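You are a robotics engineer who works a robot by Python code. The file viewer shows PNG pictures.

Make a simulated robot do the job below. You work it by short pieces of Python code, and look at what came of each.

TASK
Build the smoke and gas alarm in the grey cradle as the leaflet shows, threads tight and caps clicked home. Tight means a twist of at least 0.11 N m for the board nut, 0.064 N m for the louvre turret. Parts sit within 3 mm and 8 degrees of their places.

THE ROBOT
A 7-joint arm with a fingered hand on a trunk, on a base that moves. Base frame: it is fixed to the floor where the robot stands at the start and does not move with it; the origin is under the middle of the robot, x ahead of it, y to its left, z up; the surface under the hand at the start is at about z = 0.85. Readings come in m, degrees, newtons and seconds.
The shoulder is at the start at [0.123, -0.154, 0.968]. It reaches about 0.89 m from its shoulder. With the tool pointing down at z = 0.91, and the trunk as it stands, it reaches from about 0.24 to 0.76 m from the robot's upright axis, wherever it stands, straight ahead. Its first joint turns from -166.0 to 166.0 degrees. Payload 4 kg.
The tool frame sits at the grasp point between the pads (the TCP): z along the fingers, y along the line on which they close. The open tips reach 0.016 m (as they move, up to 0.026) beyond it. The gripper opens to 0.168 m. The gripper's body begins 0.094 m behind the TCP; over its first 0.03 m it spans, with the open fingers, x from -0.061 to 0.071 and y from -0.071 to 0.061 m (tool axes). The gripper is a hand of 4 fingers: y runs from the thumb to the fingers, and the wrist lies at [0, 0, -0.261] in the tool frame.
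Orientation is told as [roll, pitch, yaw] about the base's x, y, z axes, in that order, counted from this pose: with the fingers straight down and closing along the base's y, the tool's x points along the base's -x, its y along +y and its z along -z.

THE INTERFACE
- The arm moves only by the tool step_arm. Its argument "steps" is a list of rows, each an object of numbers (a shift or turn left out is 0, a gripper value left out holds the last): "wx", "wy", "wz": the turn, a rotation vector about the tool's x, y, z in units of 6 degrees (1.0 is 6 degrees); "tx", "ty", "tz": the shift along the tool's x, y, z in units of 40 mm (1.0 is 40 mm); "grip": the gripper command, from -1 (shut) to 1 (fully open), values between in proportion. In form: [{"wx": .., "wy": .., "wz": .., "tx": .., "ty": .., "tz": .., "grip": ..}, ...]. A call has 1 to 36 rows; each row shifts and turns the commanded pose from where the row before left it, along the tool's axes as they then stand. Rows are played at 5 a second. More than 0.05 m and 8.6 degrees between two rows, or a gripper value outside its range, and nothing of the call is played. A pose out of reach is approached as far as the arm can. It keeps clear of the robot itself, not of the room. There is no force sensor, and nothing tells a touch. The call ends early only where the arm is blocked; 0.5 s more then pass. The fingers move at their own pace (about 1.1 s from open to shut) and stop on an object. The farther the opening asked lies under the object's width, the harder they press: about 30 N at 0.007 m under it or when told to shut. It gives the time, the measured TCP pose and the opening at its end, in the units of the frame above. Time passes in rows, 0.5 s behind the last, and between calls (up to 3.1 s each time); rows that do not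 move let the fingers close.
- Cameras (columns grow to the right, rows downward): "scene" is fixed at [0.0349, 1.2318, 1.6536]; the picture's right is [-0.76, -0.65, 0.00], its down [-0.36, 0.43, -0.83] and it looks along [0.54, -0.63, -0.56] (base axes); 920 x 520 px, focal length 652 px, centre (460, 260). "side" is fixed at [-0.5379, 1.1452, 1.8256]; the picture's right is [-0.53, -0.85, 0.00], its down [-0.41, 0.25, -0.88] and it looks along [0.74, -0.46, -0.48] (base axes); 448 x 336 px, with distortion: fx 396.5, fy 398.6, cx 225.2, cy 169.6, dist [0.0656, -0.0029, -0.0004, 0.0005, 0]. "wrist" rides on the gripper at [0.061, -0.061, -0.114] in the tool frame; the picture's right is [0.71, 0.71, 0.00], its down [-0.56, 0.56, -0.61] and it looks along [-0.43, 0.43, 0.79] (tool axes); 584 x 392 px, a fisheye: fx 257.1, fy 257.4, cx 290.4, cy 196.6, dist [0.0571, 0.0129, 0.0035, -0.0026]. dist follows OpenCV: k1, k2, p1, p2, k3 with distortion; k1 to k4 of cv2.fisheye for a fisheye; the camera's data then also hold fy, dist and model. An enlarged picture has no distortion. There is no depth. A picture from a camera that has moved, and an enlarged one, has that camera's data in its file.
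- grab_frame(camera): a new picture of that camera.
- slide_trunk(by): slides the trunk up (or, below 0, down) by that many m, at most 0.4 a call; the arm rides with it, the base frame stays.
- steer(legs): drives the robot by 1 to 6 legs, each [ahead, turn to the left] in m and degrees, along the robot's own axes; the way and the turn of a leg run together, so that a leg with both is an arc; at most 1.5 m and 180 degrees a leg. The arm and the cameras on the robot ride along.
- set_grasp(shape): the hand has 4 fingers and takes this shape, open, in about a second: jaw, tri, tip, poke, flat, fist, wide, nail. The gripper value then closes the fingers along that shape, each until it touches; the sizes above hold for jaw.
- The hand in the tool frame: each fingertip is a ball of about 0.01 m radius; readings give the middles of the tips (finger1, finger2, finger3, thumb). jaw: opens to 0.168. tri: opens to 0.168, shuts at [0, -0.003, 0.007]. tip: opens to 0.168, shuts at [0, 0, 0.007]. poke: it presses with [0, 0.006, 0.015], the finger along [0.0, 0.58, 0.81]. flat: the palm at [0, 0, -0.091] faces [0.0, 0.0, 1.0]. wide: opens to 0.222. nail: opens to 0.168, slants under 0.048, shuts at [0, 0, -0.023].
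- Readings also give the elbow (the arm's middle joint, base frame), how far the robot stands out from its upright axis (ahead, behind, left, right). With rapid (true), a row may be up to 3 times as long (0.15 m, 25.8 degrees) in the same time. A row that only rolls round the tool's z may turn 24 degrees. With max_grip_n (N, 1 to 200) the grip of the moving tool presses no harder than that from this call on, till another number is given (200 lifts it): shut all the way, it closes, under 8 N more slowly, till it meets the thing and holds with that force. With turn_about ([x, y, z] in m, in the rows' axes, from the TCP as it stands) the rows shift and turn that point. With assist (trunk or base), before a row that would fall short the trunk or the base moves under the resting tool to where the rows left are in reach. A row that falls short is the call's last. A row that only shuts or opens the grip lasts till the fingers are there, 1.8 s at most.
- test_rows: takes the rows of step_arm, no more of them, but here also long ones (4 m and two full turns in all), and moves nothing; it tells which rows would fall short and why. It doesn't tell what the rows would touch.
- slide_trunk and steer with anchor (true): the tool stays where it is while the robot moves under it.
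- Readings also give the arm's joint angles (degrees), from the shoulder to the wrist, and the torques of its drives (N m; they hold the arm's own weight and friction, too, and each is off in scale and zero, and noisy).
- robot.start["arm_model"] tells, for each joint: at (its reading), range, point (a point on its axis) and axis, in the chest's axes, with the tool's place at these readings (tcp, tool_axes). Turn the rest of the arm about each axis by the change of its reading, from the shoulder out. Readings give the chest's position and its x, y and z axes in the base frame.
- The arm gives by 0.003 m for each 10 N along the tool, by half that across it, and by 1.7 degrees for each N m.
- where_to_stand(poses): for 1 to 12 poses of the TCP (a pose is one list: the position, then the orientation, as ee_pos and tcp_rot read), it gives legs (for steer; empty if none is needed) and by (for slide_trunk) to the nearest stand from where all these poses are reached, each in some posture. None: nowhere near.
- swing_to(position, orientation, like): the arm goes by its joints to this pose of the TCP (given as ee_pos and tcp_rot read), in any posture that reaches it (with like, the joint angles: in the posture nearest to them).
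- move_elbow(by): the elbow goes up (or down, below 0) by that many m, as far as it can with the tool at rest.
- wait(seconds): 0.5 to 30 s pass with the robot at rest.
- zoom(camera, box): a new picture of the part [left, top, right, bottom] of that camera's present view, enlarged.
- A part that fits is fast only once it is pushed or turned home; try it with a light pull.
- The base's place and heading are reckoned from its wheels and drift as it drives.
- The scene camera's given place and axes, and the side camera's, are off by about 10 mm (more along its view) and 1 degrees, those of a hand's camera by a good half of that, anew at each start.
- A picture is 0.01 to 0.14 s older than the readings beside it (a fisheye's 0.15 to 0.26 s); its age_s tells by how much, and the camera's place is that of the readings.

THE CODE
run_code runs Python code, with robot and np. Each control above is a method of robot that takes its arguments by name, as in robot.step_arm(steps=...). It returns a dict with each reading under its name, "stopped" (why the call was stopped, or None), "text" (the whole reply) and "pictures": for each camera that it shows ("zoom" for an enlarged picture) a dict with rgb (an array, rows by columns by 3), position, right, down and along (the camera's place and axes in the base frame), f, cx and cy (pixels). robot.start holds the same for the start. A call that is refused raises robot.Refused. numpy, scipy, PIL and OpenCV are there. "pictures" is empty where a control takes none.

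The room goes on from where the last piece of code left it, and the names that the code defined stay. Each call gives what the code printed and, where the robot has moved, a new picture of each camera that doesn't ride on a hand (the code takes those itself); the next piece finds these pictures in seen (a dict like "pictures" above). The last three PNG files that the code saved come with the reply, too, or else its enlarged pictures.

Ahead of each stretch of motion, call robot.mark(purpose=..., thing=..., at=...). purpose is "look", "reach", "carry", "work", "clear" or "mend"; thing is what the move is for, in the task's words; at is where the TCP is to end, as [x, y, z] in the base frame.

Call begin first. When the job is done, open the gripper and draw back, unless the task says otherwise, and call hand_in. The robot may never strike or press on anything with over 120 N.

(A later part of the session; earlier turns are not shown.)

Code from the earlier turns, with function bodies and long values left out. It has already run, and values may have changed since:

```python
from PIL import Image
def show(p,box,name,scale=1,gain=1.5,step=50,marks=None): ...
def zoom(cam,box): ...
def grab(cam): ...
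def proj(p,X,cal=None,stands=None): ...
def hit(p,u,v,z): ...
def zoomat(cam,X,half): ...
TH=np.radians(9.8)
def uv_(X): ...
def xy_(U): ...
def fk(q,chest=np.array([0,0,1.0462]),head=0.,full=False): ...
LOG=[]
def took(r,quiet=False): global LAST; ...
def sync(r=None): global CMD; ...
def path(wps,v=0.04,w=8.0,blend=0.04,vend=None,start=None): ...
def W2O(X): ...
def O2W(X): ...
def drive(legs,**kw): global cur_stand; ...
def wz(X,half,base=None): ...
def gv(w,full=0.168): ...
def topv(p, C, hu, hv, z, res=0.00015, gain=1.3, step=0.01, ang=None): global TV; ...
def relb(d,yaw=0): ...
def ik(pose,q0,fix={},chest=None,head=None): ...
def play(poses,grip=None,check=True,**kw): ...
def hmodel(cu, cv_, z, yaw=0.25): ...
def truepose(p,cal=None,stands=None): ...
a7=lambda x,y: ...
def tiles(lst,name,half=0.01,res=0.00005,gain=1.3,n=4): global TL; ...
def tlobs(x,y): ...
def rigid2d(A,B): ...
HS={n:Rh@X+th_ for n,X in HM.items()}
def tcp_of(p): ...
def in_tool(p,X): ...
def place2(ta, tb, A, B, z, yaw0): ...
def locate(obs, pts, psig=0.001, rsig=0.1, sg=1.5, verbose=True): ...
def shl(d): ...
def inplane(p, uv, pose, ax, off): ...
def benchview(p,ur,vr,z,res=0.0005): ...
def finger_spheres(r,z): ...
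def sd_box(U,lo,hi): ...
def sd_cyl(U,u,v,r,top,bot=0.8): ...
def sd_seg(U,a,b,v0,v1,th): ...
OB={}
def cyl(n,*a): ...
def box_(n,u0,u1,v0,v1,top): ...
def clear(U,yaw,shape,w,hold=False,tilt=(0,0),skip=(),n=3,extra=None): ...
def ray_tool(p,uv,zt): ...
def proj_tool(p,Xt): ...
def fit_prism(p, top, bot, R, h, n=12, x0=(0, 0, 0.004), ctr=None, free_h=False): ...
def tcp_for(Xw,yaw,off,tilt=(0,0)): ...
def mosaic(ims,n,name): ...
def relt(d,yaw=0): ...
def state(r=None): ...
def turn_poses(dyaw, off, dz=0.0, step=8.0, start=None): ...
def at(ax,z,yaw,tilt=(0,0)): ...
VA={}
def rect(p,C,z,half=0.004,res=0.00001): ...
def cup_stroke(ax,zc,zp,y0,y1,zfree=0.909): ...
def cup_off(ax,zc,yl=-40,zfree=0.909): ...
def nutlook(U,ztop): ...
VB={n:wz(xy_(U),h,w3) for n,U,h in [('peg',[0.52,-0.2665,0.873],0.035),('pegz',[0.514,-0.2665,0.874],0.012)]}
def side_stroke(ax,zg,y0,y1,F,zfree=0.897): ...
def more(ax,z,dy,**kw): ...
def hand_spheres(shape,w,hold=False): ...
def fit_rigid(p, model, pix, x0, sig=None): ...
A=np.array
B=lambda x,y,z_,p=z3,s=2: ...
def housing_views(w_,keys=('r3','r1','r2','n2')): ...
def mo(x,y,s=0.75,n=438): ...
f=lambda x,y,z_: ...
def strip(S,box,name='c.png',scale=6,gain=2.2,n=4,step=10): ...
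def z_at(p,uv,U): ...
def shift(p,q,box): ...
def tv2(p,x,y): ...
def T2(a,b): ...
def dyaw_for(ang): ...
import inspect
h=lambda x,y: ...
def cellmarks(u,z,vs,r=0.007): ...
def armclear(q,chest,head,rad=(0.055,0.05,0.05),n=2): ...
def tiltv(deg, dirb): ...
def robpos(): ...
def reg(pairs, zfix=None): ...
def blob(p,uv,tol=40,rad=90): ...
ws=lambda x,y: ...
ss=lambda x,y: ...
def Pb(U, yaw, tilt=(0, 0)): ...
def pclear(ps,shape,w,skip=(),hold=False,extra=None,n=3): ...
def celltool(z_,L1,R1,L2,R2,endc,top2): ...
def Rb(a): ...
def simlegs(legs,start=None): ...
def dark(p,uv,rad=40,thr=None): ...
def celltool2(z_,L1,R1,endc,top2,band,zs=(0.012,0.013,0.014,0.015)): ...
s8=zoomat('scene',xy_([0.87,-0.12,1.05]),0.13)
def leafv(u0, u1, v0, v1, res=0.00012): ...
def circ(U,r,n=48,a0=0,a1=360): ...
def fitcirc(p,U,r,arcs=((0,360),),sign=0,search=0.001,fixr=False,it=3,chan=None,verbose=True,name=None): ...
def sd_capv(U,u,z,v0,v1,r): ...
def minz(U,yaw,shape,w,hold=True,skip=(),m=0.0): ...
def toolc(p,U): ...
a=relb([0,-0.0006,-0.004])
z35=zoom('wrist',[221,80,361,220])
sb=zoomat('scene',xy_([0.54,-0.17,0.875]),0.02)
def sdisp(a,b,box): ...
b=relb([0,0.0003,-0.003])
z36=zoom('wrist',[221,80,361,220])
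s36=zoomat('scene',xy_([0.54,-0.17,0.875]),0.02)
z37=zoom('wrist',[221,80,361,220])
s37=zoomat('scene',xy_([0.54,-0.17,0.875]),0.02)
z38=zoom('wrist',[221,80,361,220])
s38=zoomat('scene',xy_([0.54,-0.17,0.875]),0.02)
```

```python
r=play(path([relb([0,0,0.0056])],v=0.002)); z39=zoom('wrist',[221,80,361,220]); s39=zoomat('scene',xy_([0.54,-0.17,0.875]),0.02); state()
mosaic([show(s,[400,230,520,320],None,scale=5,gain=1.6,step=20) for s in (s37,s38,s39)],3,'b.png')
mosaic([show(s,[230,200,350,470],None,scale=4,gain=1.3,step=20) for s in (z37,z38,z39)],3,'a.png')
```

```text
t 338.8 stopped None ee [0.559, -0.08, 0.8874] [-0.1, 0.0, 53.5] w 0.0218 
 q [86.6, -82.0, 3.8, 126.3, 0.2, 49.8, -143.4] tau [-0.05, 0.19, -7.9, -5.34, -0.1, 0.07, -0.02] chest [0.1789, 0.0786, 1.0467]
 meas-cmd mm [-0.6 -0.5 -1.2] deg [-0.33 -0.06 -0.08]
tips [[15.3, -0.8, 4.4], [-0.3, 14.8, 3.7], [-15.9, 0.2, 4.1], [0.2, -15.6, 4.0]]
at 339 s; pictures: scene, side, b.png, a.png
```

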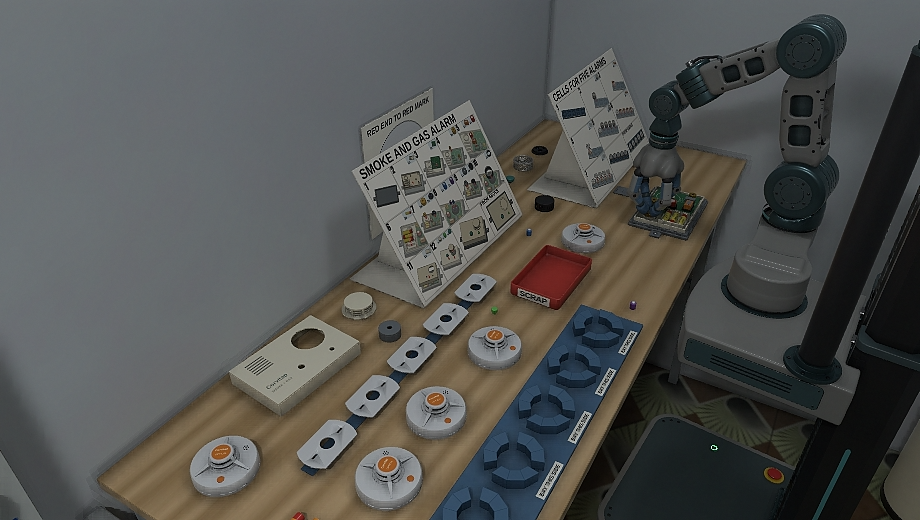

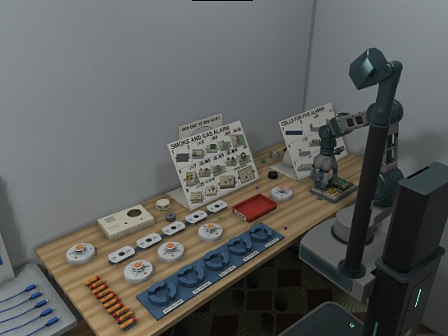

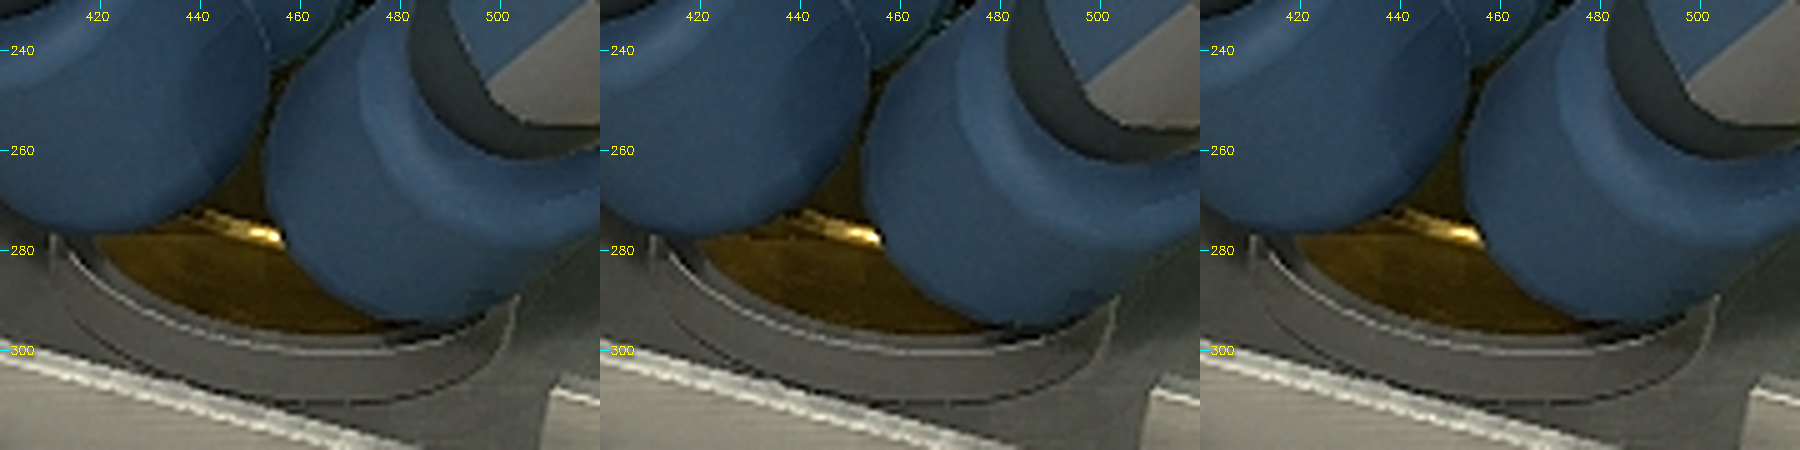

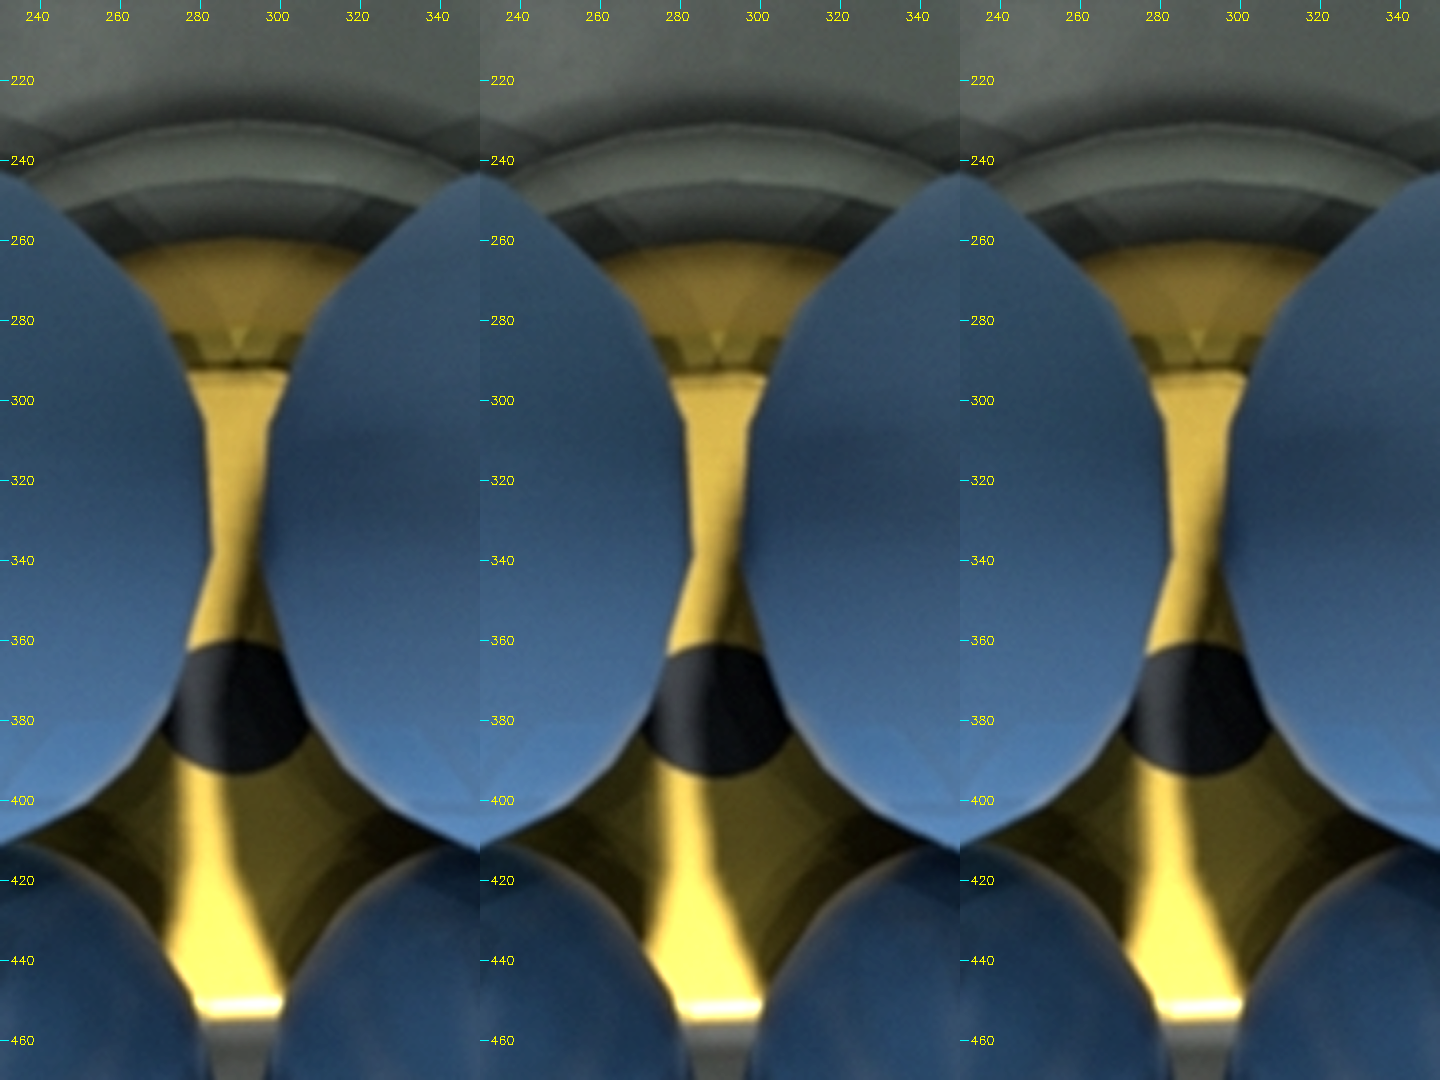

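```python
r=play([relb([0,0,0.0006]),relb([0,0,0.0012])]); z40=zoom('wrist',[221,80,361,220]); s40=zoomat('scene',xy_([0.54,-0.17,0.875]),0.02); state()
mosaic([show(s,[400,230,520,320],None,scale=5,gain=1.6,step=20) for s in (s39,s40)],2,'b.png')
print('ring in wrist',shift(z39,z40,[255,215,325,255]),'spot',shift(z39,z40,[270,355,310,400]))
```

```text
t 339.3 stopped None ee [0.5588, -0.0806, 0.8899] [-0.1, 0.0, 53.5] w 0.0213 
 q [86.6, -81.9, 3.7, 126.2, 0.2, 50.0, -143.5] tau [0.23, -0.09, -8.03, -5.4, -0.05, 0.05, -0.01] chest [0.1789, 0.0785, 1.0468]
 meas-cmd mm [-0.8 -1.1  0.1] deg [-0.33 -0.06 -0.08]
tips [[15.3, -0.8, 4.4], [-0.3, 14.8, 3.7], [-15.9, 0.2, 4.1], [-0.2, -14.6, 4.2]]
ring in wrist (array([-0.43, -0.5 ]), 0.998) spot (array([-0.21, -0.42]), 0.998)
at 339 s; pictures: scene, side, b.png
```

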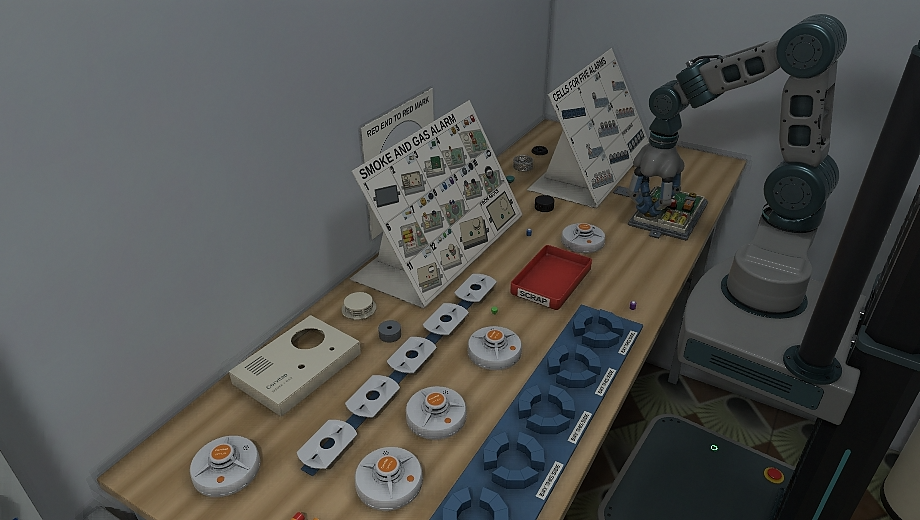

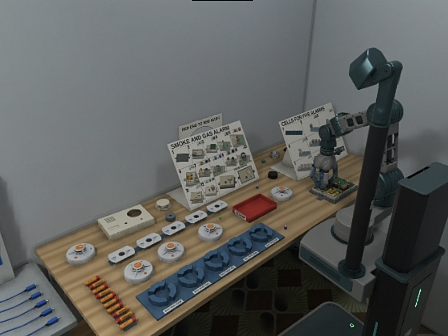

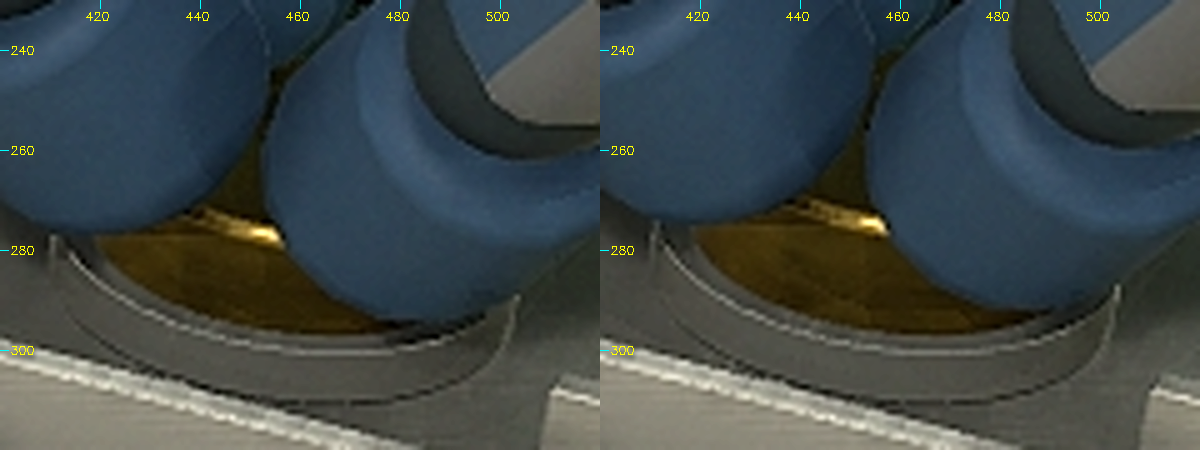

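```python
robot.mark(purpose='carry',thing='brass piezo disc',at=[float(x) for x in relb([0,0,-0.002])[:3]])
d=relb([0,0.0003,-0.002]); r=play([relb([0,0,-0.001]),d]); 
up=relb([0,0,0.05]); robot.mark(purpose='clear',thing='brass piezo disc',at=[float(x) for x in up[:3]])
p1=relb([0,0,0.0008]); p2=relb([0,0,0.003]); ps=[p1,p1,p2]+path([up],v=0.018,start=p2)
r=play(ps,grip=[gv(0.030)]*3+[gv(0.036)]*(len(ps)-3),max_grip_n=200); state()
w41=grab('wrist'); z41=wz(xy_([0.54,-0.17,0.872]),0.025,w41); s41=zoomat('scene',xy_([0.54,-0.17,0.875]),0.02)
show(z41,[0,0,584,584],'a.png',scale=1.5); show(s41,[390,210,530,320],'b.png',scale=7,gain=1.5,step=20)
show(w41,[0,0,584,392],'c.png',scale=2)
```

```text
t 340.1 stopped None ee [0.559, -0.0799, 0.8884] [-0.1, 0.0, 53.5] w 0.0213 
 q [86.4, -81.9, 3.8, 126.3, 0.2, 49.8, -143.3] tau [-0.44, 0.2, -7.47, -5.26, 0.05, -0.25, -0.01] chest [0.1788, 0.0786, 1.0468]
 meas-cmd mm [-0.6 -0.7  0.6] deg [-0.33 -0.06 -0.08]
t 342.6 stopped None ee [0.5585, -0.0796, 0.9368] [0.0, 0.0, 53.5] w 0.0357 
 q [85.5, -80.9, -2.1, 122.1, 0.2, 59.9, -143.5] tau [-0.27, 0.16, -7.45, -6.09, -0.03, -0.01, -0.04] chest [0.1789, 0.0785, 1.0468]
 meas-cmd mm [-1.1 -0.4 -1. ] deg [-0.33  0.    0.  ]
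tips [[26.9, 0.2, 7.1], [-0.3, 27.1, 7.5], [-26.7, 0.0, 6.9], [0.8, -28.0, 7.0]]
at 343 s; pictures: scene, side, a.png, b.png, c.png
```

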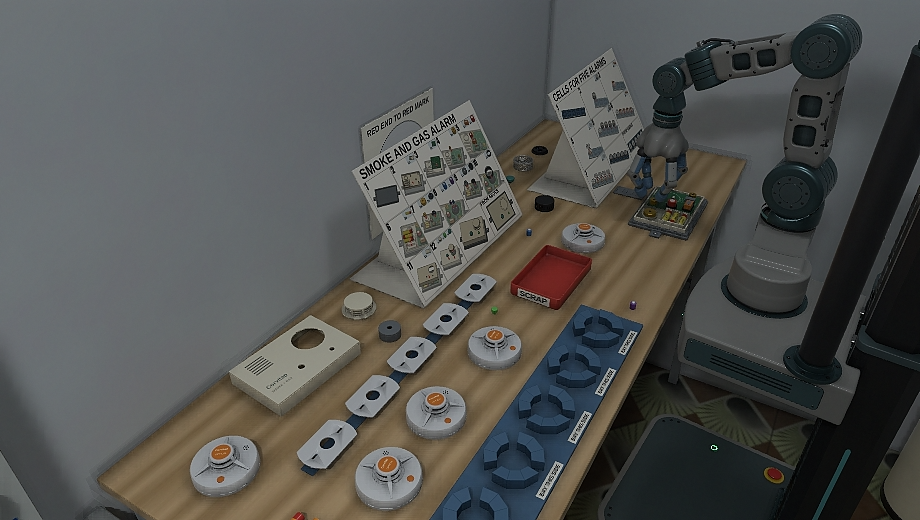

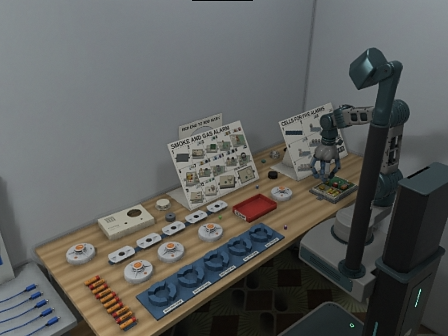

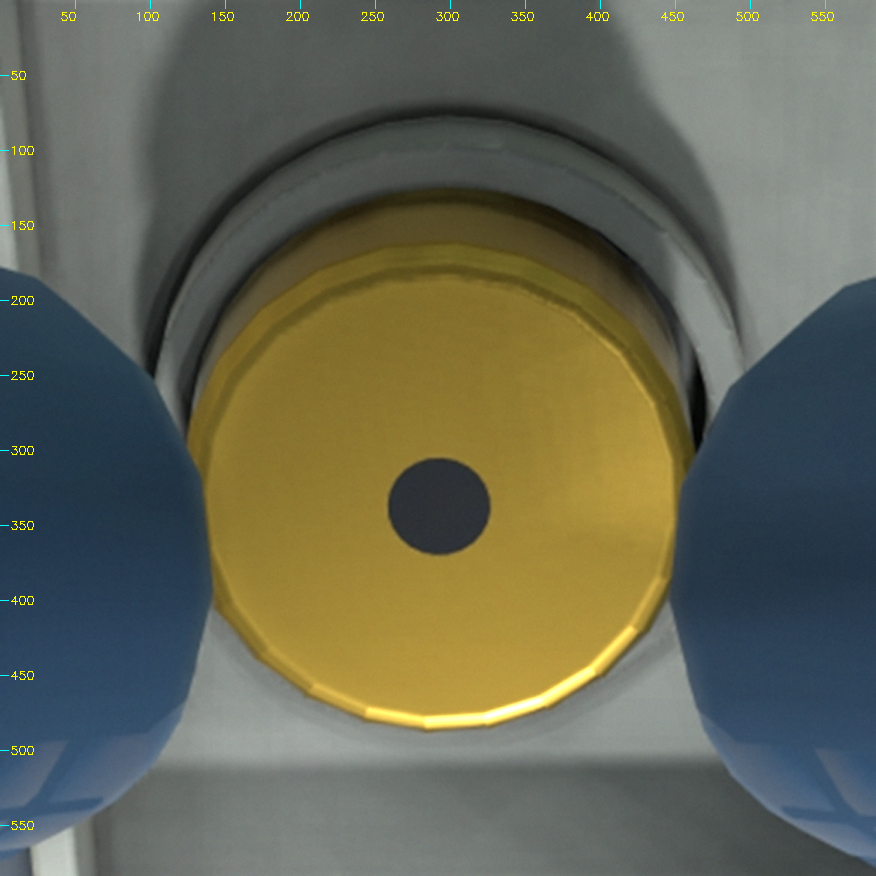

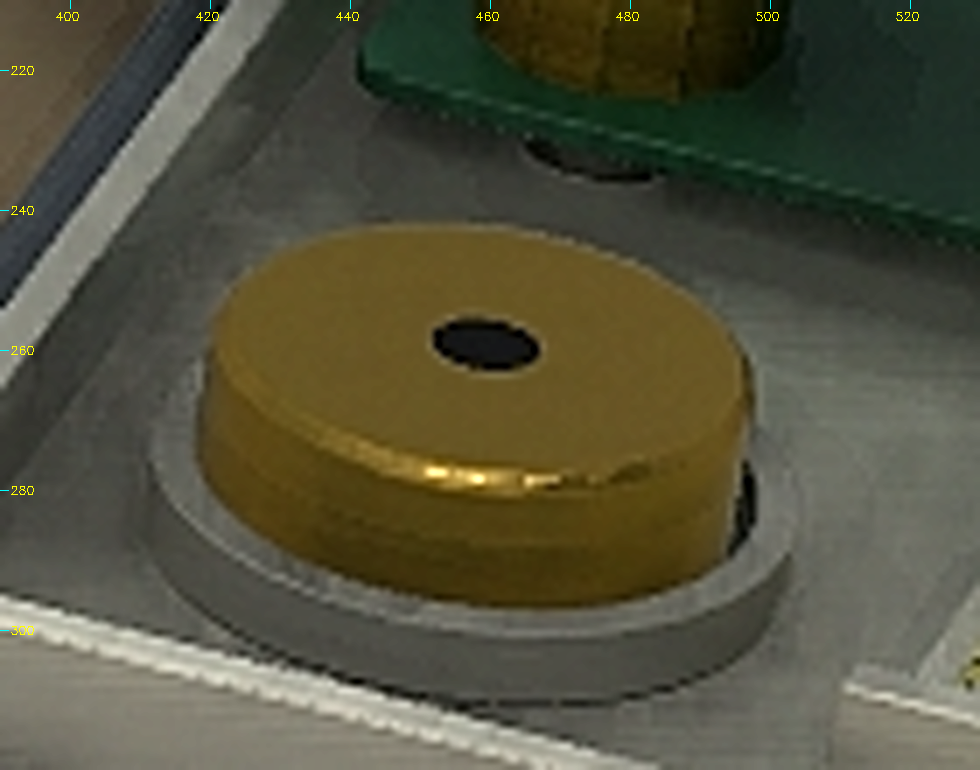

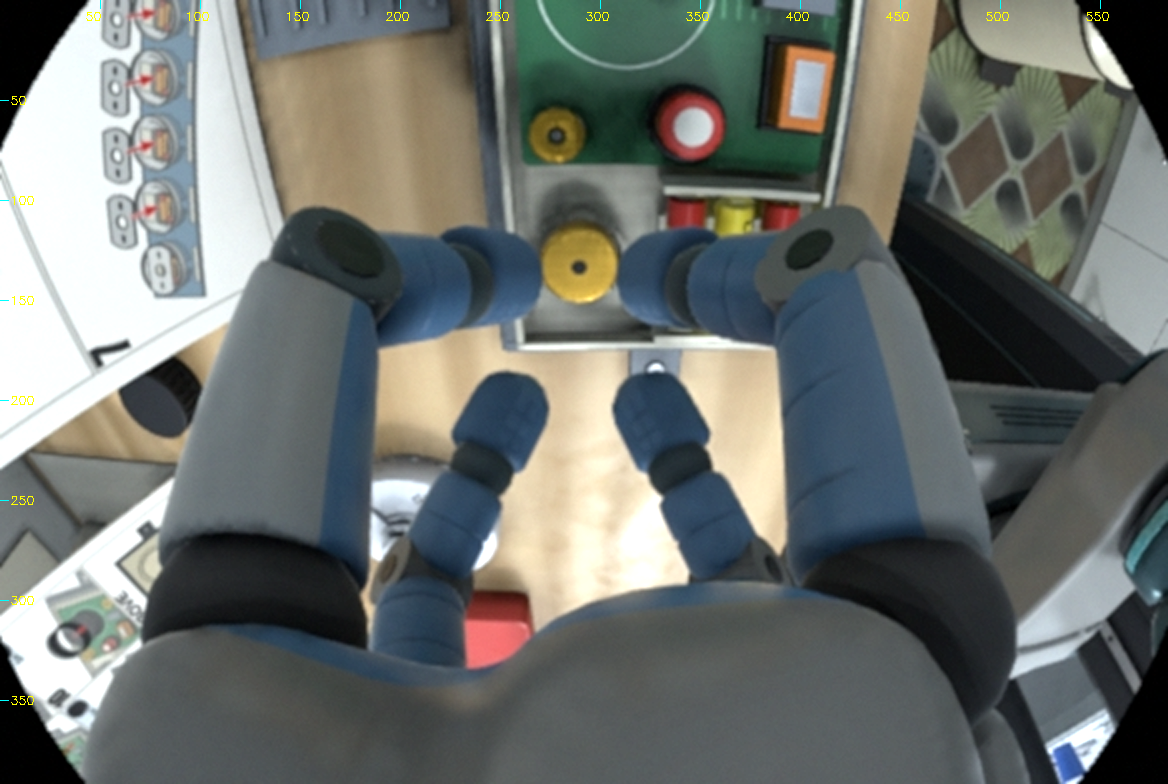

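```python
for z in (0.862,0.863,0.864,0.868,0.869,0.870): print(z,proj(s41,circ([0.54,-0.170,z],0.018))[:,1].max().round(1))
Uc=uv_(hit(z41,439/1.5,506/1.5,0.8755)); Ur,_=fitcirc(z41,[0.54,-0.169,0.869],0.0155,arcs=((215,325),),sign=1,search=0.0012,fixr=True); print(Uc,(Uc-Ur)*1000)
print('top z',z_at(s41,A([459.4,259.2]),A([0.54,-0.170])+(Uc-Ur)[:2]))
sc=zoomat('scene',xy_([0.929,-0.392,0.856]),0.01); c=proj(sc,xy_([0.929,-0.392,0.856])); show(sc,[c[0]-70,c[1]-55,c[0]+70,c[1]+55],'a.png',scale=7,gain=3.5,step=20)
Image.fromarray(topv(sc,[0.929,-0.392],0.035,0.035,0.8605,res=0.0001,gain=4)).save('b.png')
mosaic([show(v,[0,0,584,584],None,scale=1) for v in (VA['peg'],VB['peg'],VB['pegz'])],3,'c.png')
```

```text
0.862 314.1
0.863 311.9
0.864 309.7
0.868 301.0
0.869 298.8
0.87 296.6
c [ 0.53989 -0.1694   0.869  ] D mm 31.0 med res 0.095 inl 0.68
[ 0.54030553 -0.1684584   0.8755    ] [0.41625099 0.94404896 6.5       ]
top z (np.float64(0.87665), array([2.3, 0.4]))
at 343 s; pictures: a.png, b.png, c.png
```

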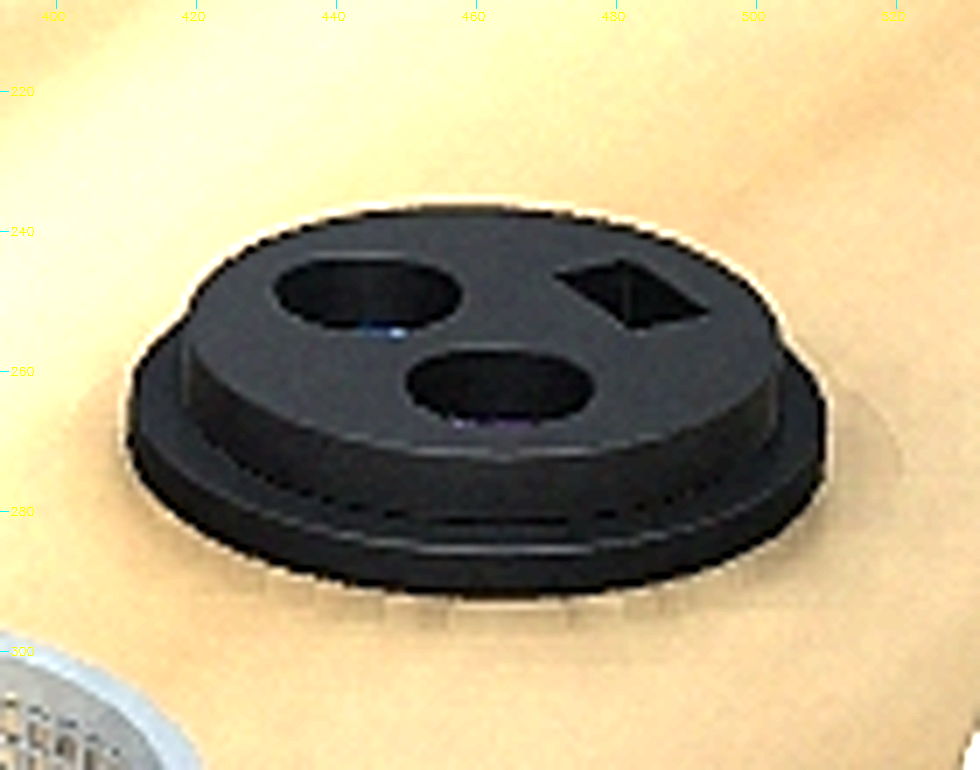

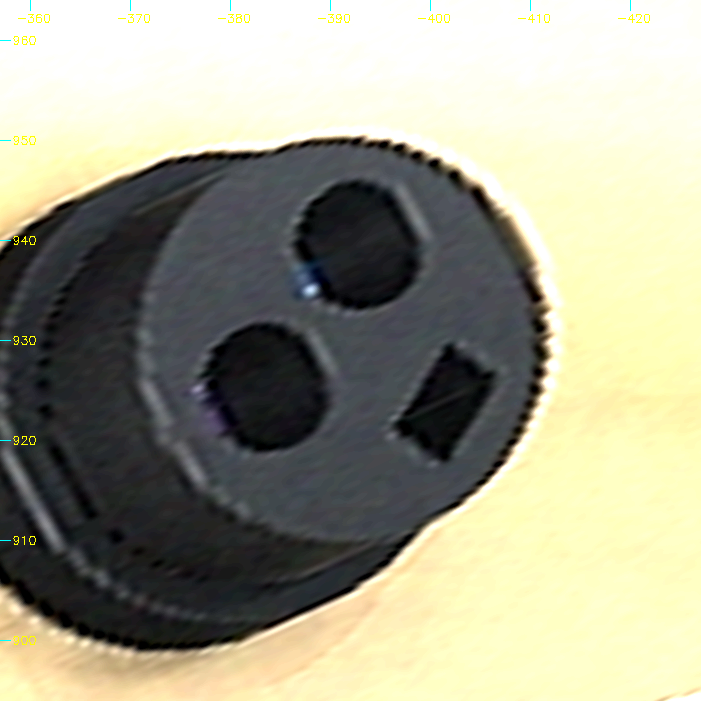

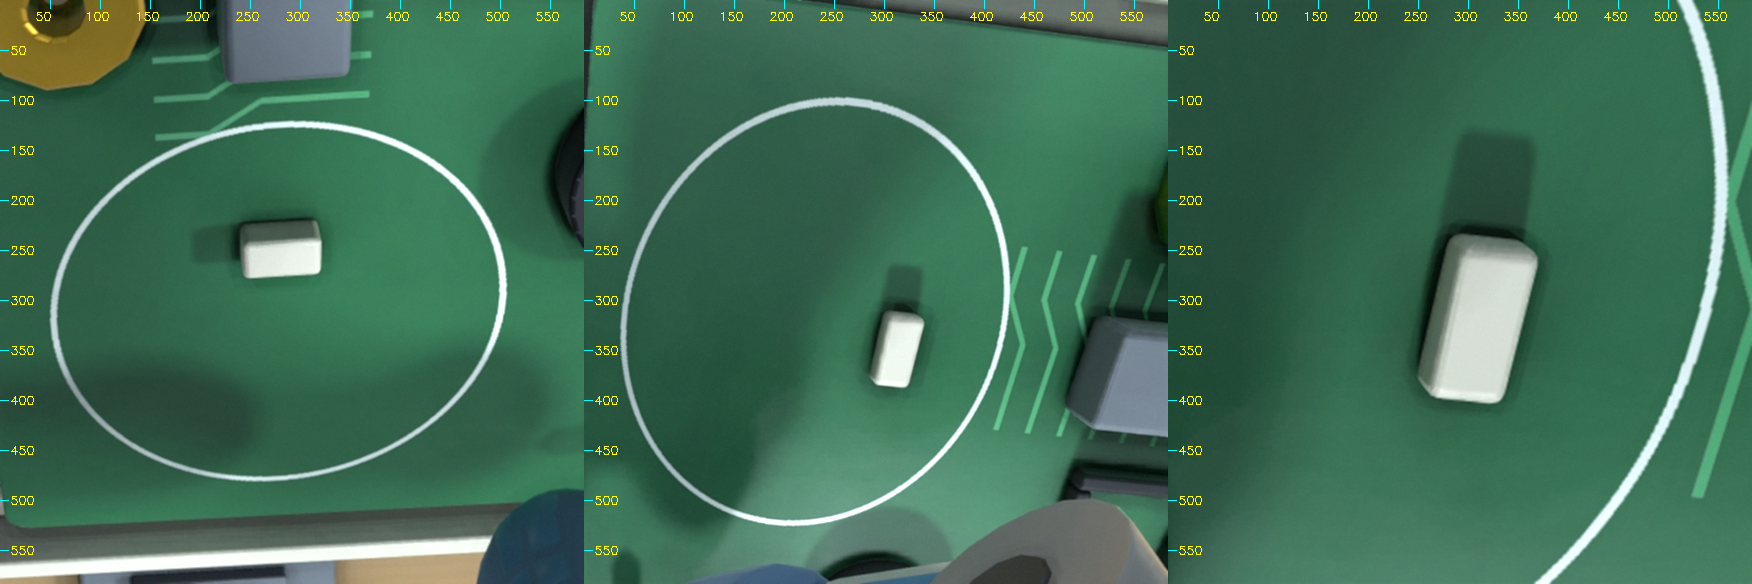

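```python
cyl('piezoS',0.540,-0.170,0.0145,0.8765)
Lg=[l for l in LOG if abs(l['time_s']-300.5)<0.01][0]; q=A(Lg['joint angles']); chs=A(Lg['chest position']); hds=np.degrees(np.arctan2(-Lg['chest axes'][1][0],Lg['chest axes'][0][0])); print(hds,Lg['robot x, y, heading'])
X,R,pts,ax=fk(q,chs,Lg['robot x, y, heading'][2],True); print(X-Lg['ee_pos'])
def armprims(pts,ax,R):
    a5=ax[4]/np.linalg.norm(ax[4]); a5=a5 if a5[2]>0 else -a5; a4=ax[3]/np.linalg.norm(ax[3]); f=np.cross(a4,a5); f=f if f@(pts[4]-pts[3])>0 else -f
    return a5,a4,f
a5,a4,f=armprims(pts,ax,R); M=[]
for t_ in np.linspace(0,2*np.pi,24,endpoint=False):
    for s_ in (-0.045,0.045): M.append(pts[4]+0.042*(np.cos(t_)*f+np.sin(t_)*a4)+s_*a5)
    M.append(pts[5]+0.04*(np.cos(t_)*f+np.sin(t_)*a5)+0.04*a4*np.sign(a4[1]))
    M.append(pts[3]+0.055*(np.cos(t_)*f+np.sin(t_)*a5)+0.055*a4*np.sign(a4[1]))
for s_ in np.linspace(0.03,0.16,8):
    for b in (-0.033,0.033): M.append(pts[4]-s_*f+b*a5+0.045*a4*np.sign(a4[1]))
M=A([O2W(m) for m in M])
show(s8,[200,0,920,400],'a.png',scale=2.4,gain=1.6,marks=list(proj(s8,M))+list(proj(s8,A([xy_([0.816,-0.164,1.113]),xy_([0.963,-0.042,1.114])]))))
sl=zoomat('scene',xy_([0.80,-0.37,1.0]),0.17); show(sl,[0,0,920,520],'b.png',scale=1.8,gain=1.6,marks=proj(sl,A([xy_([0.816,-0.164,1.113]),xy_([0.816,-0.582,1.113]),xy_([0.666,-0.164,.855]),xy_([0.666,-0.582,.855]),xy_([0.861,-0.164,.853])])))
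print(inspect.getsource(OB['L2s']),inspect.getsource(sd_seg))
```

```text
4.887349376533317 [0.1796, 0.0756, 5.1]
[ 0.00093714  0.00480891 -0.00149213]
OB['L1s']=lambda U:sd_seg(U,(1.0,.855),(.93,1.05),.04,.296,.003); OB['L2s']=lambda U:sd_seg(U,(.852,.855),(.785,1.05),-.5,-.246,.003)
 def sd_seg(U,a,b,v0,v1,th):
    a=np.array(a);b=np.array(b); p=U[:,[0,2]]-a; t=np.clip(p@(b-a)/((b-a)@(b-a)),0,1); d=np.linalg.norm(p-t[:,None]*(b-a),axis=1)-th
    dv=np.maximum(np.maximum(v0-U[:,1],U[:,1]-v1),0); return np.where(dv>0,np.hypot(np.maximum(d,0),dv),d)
at 343 s; pictures: a.png, b.png
```

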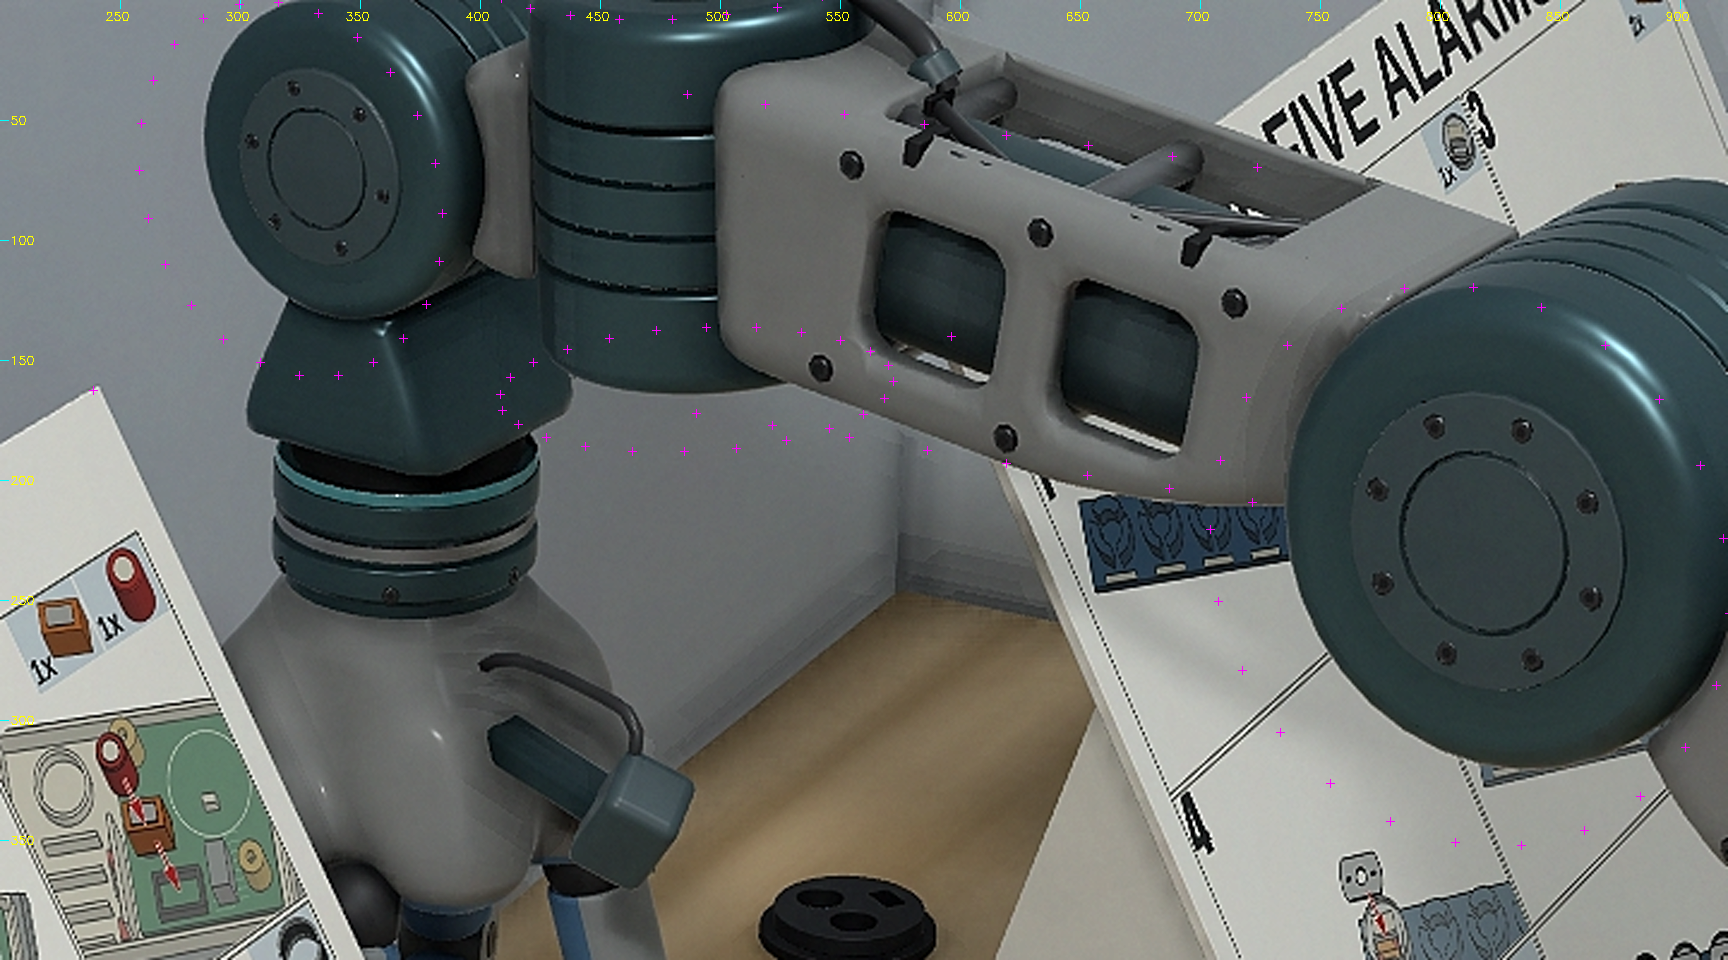

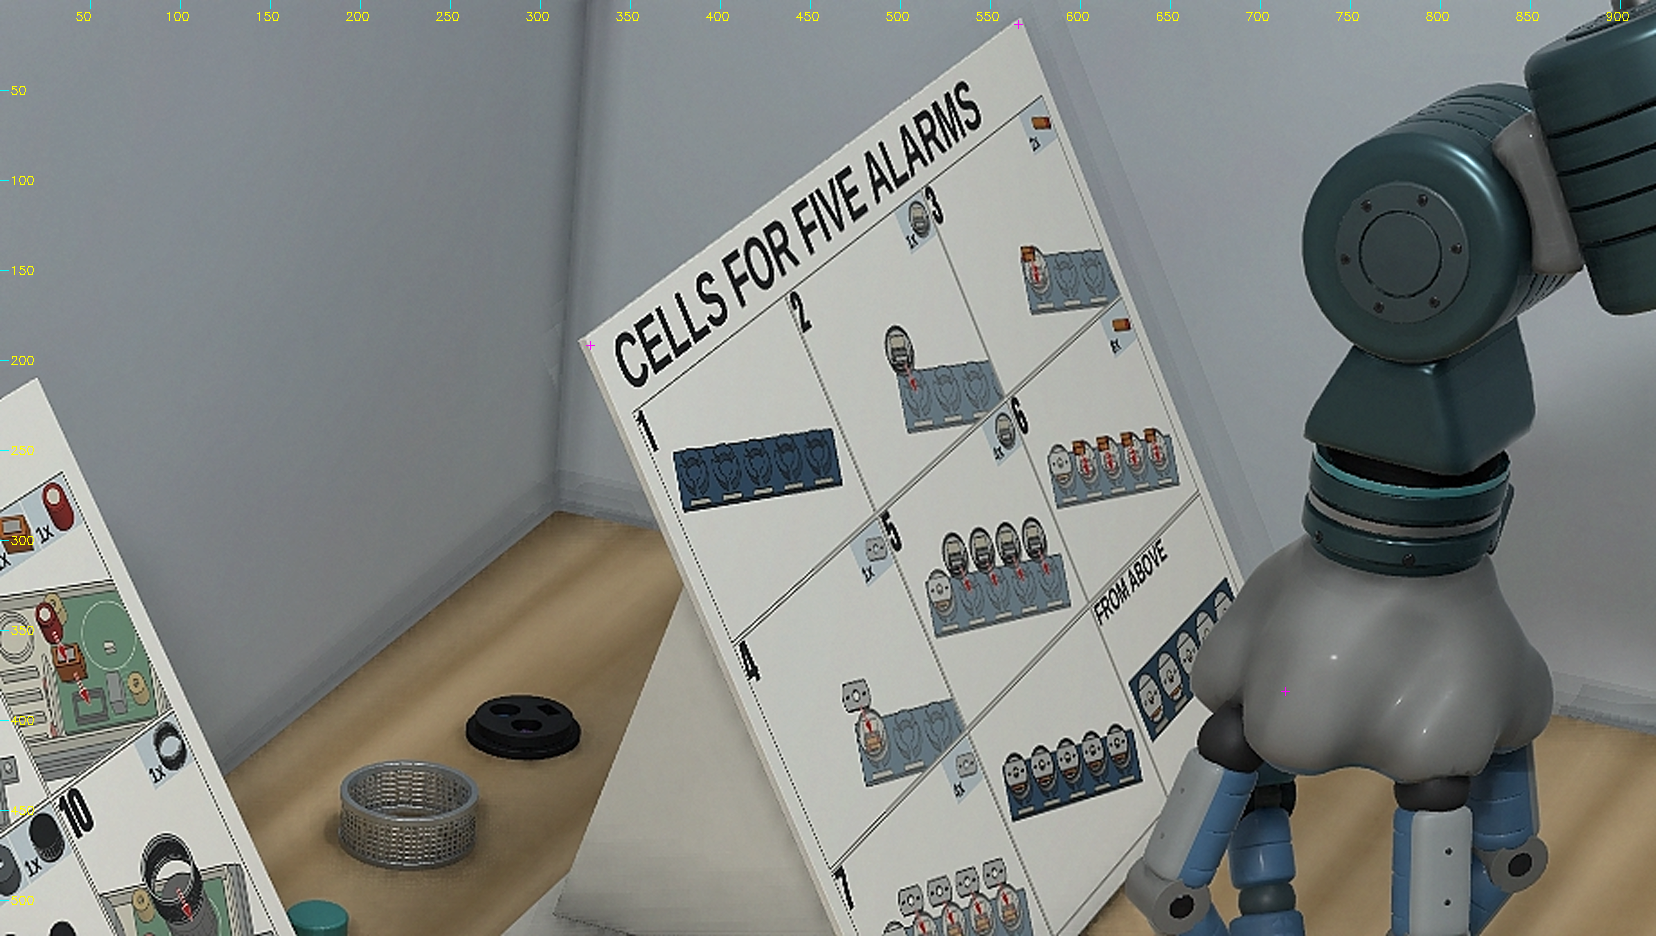

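```python
def fore_clear(q,chest,head,O=None):
    X,R,pts,ax=fk(q,chest,head,True); a5,a4,f=armprims(pts,ax,R); M=[]
    for t_ in np.linspace(0,2*np.pi,24,endpoint=False):
        M.append(pts[4]+0.037*(np.cos(t_)*f+np.sin(t_)*a4)-0.037*a5)
    for s_ in np.linspace(0,0.2,41):
        for b in (-0.037,0,0.037): M.append(pts[4]-s_*f-(0.034+max(s_-0.12,0)*0.6)*a5+b*a4)
    for t_ in np.linspace(0,2*np.pi,24,endpoint=False):
        for b in (-0.04,0.04): M.append(pts[5]+0.037*(np.cos(t_)*f+np.sin(t_)*a5)+b*a4)
    C=A([uv_((O or O2W)(m)) for m in M]); out=[]
    for k in ('L1','L2'):
        d=OB[k](C); out.append(round(float(d.min())*1000))
    return out
OB['L2']=lambda U:sd_seg(U,(.666,.855),(.818,1.115),-.582,-.162,.003)
legs=[[-0.13,-84.0],[0.315,0.0],[0.085*np.radians(85),85.0]]; e=simlegs(legs)
for axu,axv in ((0.195,-0.27),(0.205,-0.27),(0.205,-0.285)):
    c=xy_([axu,axv,1.104]); hd=np.degrees(TH)-3
    for U in ([0.930,-0.391,0.870],[0.929,-0.28,0.878],[0.9165,-0.176,0.872]):
        o=[]
        for j1 in (-10,0,10,20,30):
            q,e=ik(np.r_[xy_(U),54.8,0,0],A([j1,-10,60,50,0,70,-140.]),fix={0:j1},chest=c,head=hd)
            if e<0.5: o.append((j1,round(90-q[5]),fore_clear(q,c,hd,O=lambda m:m)[1]))
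        print(axu,axv,U,o)
    q,e=ik(np.r_[xy_([0.5255,-0.2665,0.89]),-2.5,0,0],A([75,-100,0,135,0,45,-60.]),fix={0:80},chest=c,head=hd); print('   cradle',q.round(0),round(e,2))
for yaw in (54.8,45,35,22): print(yaw,clear([0.930,-0.391,0.870],yaw,'jaw',0.054,skip=('chamber',)),'seat',minz([0.5255,-0.2665],yaw-57.3,'jaw',0.03),minz([0.5255,-0.2665],yaw-57.3,'jaw',0.044))
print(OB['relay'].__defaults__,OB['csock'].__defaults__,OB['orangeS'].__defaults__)
```

```text
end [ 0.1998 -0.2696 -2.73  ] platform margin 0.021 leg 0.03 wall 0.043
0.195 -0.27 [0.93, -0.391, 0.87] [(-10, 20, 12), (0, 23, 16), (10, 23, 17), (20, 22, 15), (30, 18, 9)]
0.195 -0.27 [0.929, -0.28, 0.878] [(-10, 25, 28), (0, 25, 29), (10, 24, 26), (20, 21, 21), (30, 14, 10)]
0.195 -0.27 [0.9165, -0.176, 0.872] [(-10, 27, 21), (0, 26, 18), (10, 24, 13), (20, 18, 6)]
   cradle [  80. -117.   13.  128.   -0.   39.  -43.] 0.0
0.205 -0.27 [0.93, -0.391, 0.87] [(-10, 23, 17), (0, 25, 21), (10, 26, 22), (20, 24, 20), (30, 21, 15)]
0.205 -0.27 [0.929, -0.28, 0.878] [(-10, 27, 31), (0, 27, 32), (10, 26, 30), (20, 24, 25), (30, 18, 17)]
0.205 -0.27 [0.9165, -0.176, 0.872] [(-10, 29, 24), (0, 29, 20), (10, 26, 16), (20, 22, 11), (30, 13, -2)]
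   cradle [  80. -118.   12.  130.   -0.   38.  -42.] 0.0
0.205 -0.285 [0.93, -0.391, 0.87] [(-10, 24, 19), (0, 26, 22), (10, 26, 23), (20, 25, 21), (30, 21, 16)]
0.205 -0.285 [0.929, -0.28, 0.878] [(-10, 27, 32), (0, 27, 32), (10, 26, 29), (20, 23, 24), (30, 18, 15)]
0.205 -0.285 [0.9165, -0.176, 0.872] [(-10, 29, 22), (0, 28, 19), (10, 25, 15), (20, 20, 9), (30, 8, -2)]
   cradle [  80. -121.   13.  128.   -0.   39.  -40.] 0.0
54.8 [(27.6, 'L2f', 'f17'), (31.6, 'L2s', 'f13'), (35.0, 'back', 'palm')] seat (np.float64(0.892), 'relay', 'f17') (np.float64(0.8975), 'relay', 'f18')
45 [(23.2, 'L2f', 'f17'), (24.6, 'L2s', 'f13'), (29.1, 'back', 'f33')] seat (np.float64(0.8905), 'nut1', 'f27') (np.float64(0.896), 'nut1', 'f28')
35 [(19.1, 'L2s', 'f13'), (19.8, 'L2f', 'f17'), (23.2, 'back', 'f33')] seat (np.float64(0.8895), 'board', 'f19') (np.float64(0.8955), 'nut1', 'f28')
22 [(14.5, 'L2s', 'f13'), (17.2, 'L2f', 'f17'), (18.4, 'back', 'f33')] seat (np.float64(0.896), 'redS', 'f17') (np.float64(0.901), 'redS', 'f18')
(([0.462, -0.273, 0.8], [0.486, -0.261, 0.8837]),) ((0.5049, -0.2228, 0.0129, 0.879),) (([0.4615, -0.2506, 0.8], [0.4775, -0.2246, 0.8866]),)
at 343 s; pictures: none, as the robot has not moved
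```

```python
robot.mark(purpose='reach',thing='black chamber base',at=[float(x) for x in W2O(xy_([0.93,-0.391,0.87]))])
r=took(robot.slide_trunk(by=0.055)); print(r['trunk travel left (down, up)']); sync()
legs=[[-0.13,-84.0],[0.315,0.0],[0.087*np.radians(85),85.0]]
r=drive(legs,anchor=True); print(r['text'][:300]); print(robpos())
w42=grab('wrist'); show(w42,[0,0,584,392],'a.png',scale=2,marks=[proj(w42,HS[k]) for k in ('s1t','s2t','hNR','hFR','hNL','hFL')])
```

```text
t 343.9 stopped None ee [0.5585, -0.0794, 0.9912] [0.0, 0.0, 53.5] w 0.0357 
 q [87.2, -82.7, -0.9, 121.0, 0.2, 59.8, -143.3] tau [0.53, -0.3, -7.6, -6.19, 0.08, 0.04, -0.03] chest [0.1801, 0.0777, 1.1023]
[-0.587, 0.003]
t 374.6 stopped None ee [0.5569, -0.0822, 0.9928] [-0.3, 0.0, 53.7] w 0.0357 
 q [57.8, -112.6, 2.7, 116.9, 0.8, 60.4, -83.6] tau [0.47, -0.26, -8.51, -5.61, -0.04, -0.08, -0.04] chest [0.2385, -0.2307, 1.1038]
[0.2399, -0.231, 6.0] [0.395, 0.256, 0.267, 0.267]
time_s: 374.6
ee_pos: [0.5569, -0.0822, 0.9928]
tcp_rot: [-0.3, 0.0, 53.7]
grip_width: 0.0357
shape: tri
fingertips: [[0.0269, 0.0002, 0.0071], [-0.0003, 0.0271, 0.0075], [-0.0267, 0.0, 0.0069], [0.0008, -0.028, 0.007]]
joint angles: [57.8, -112.6, 2.7, 116.9, 0.8, 60.4, -83.6]
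joint torques: [0.47,
(array([ 0.2018, -0.2705]), np.float64(-2.83))
at 375 s; pictures: scene, side, a.png
```

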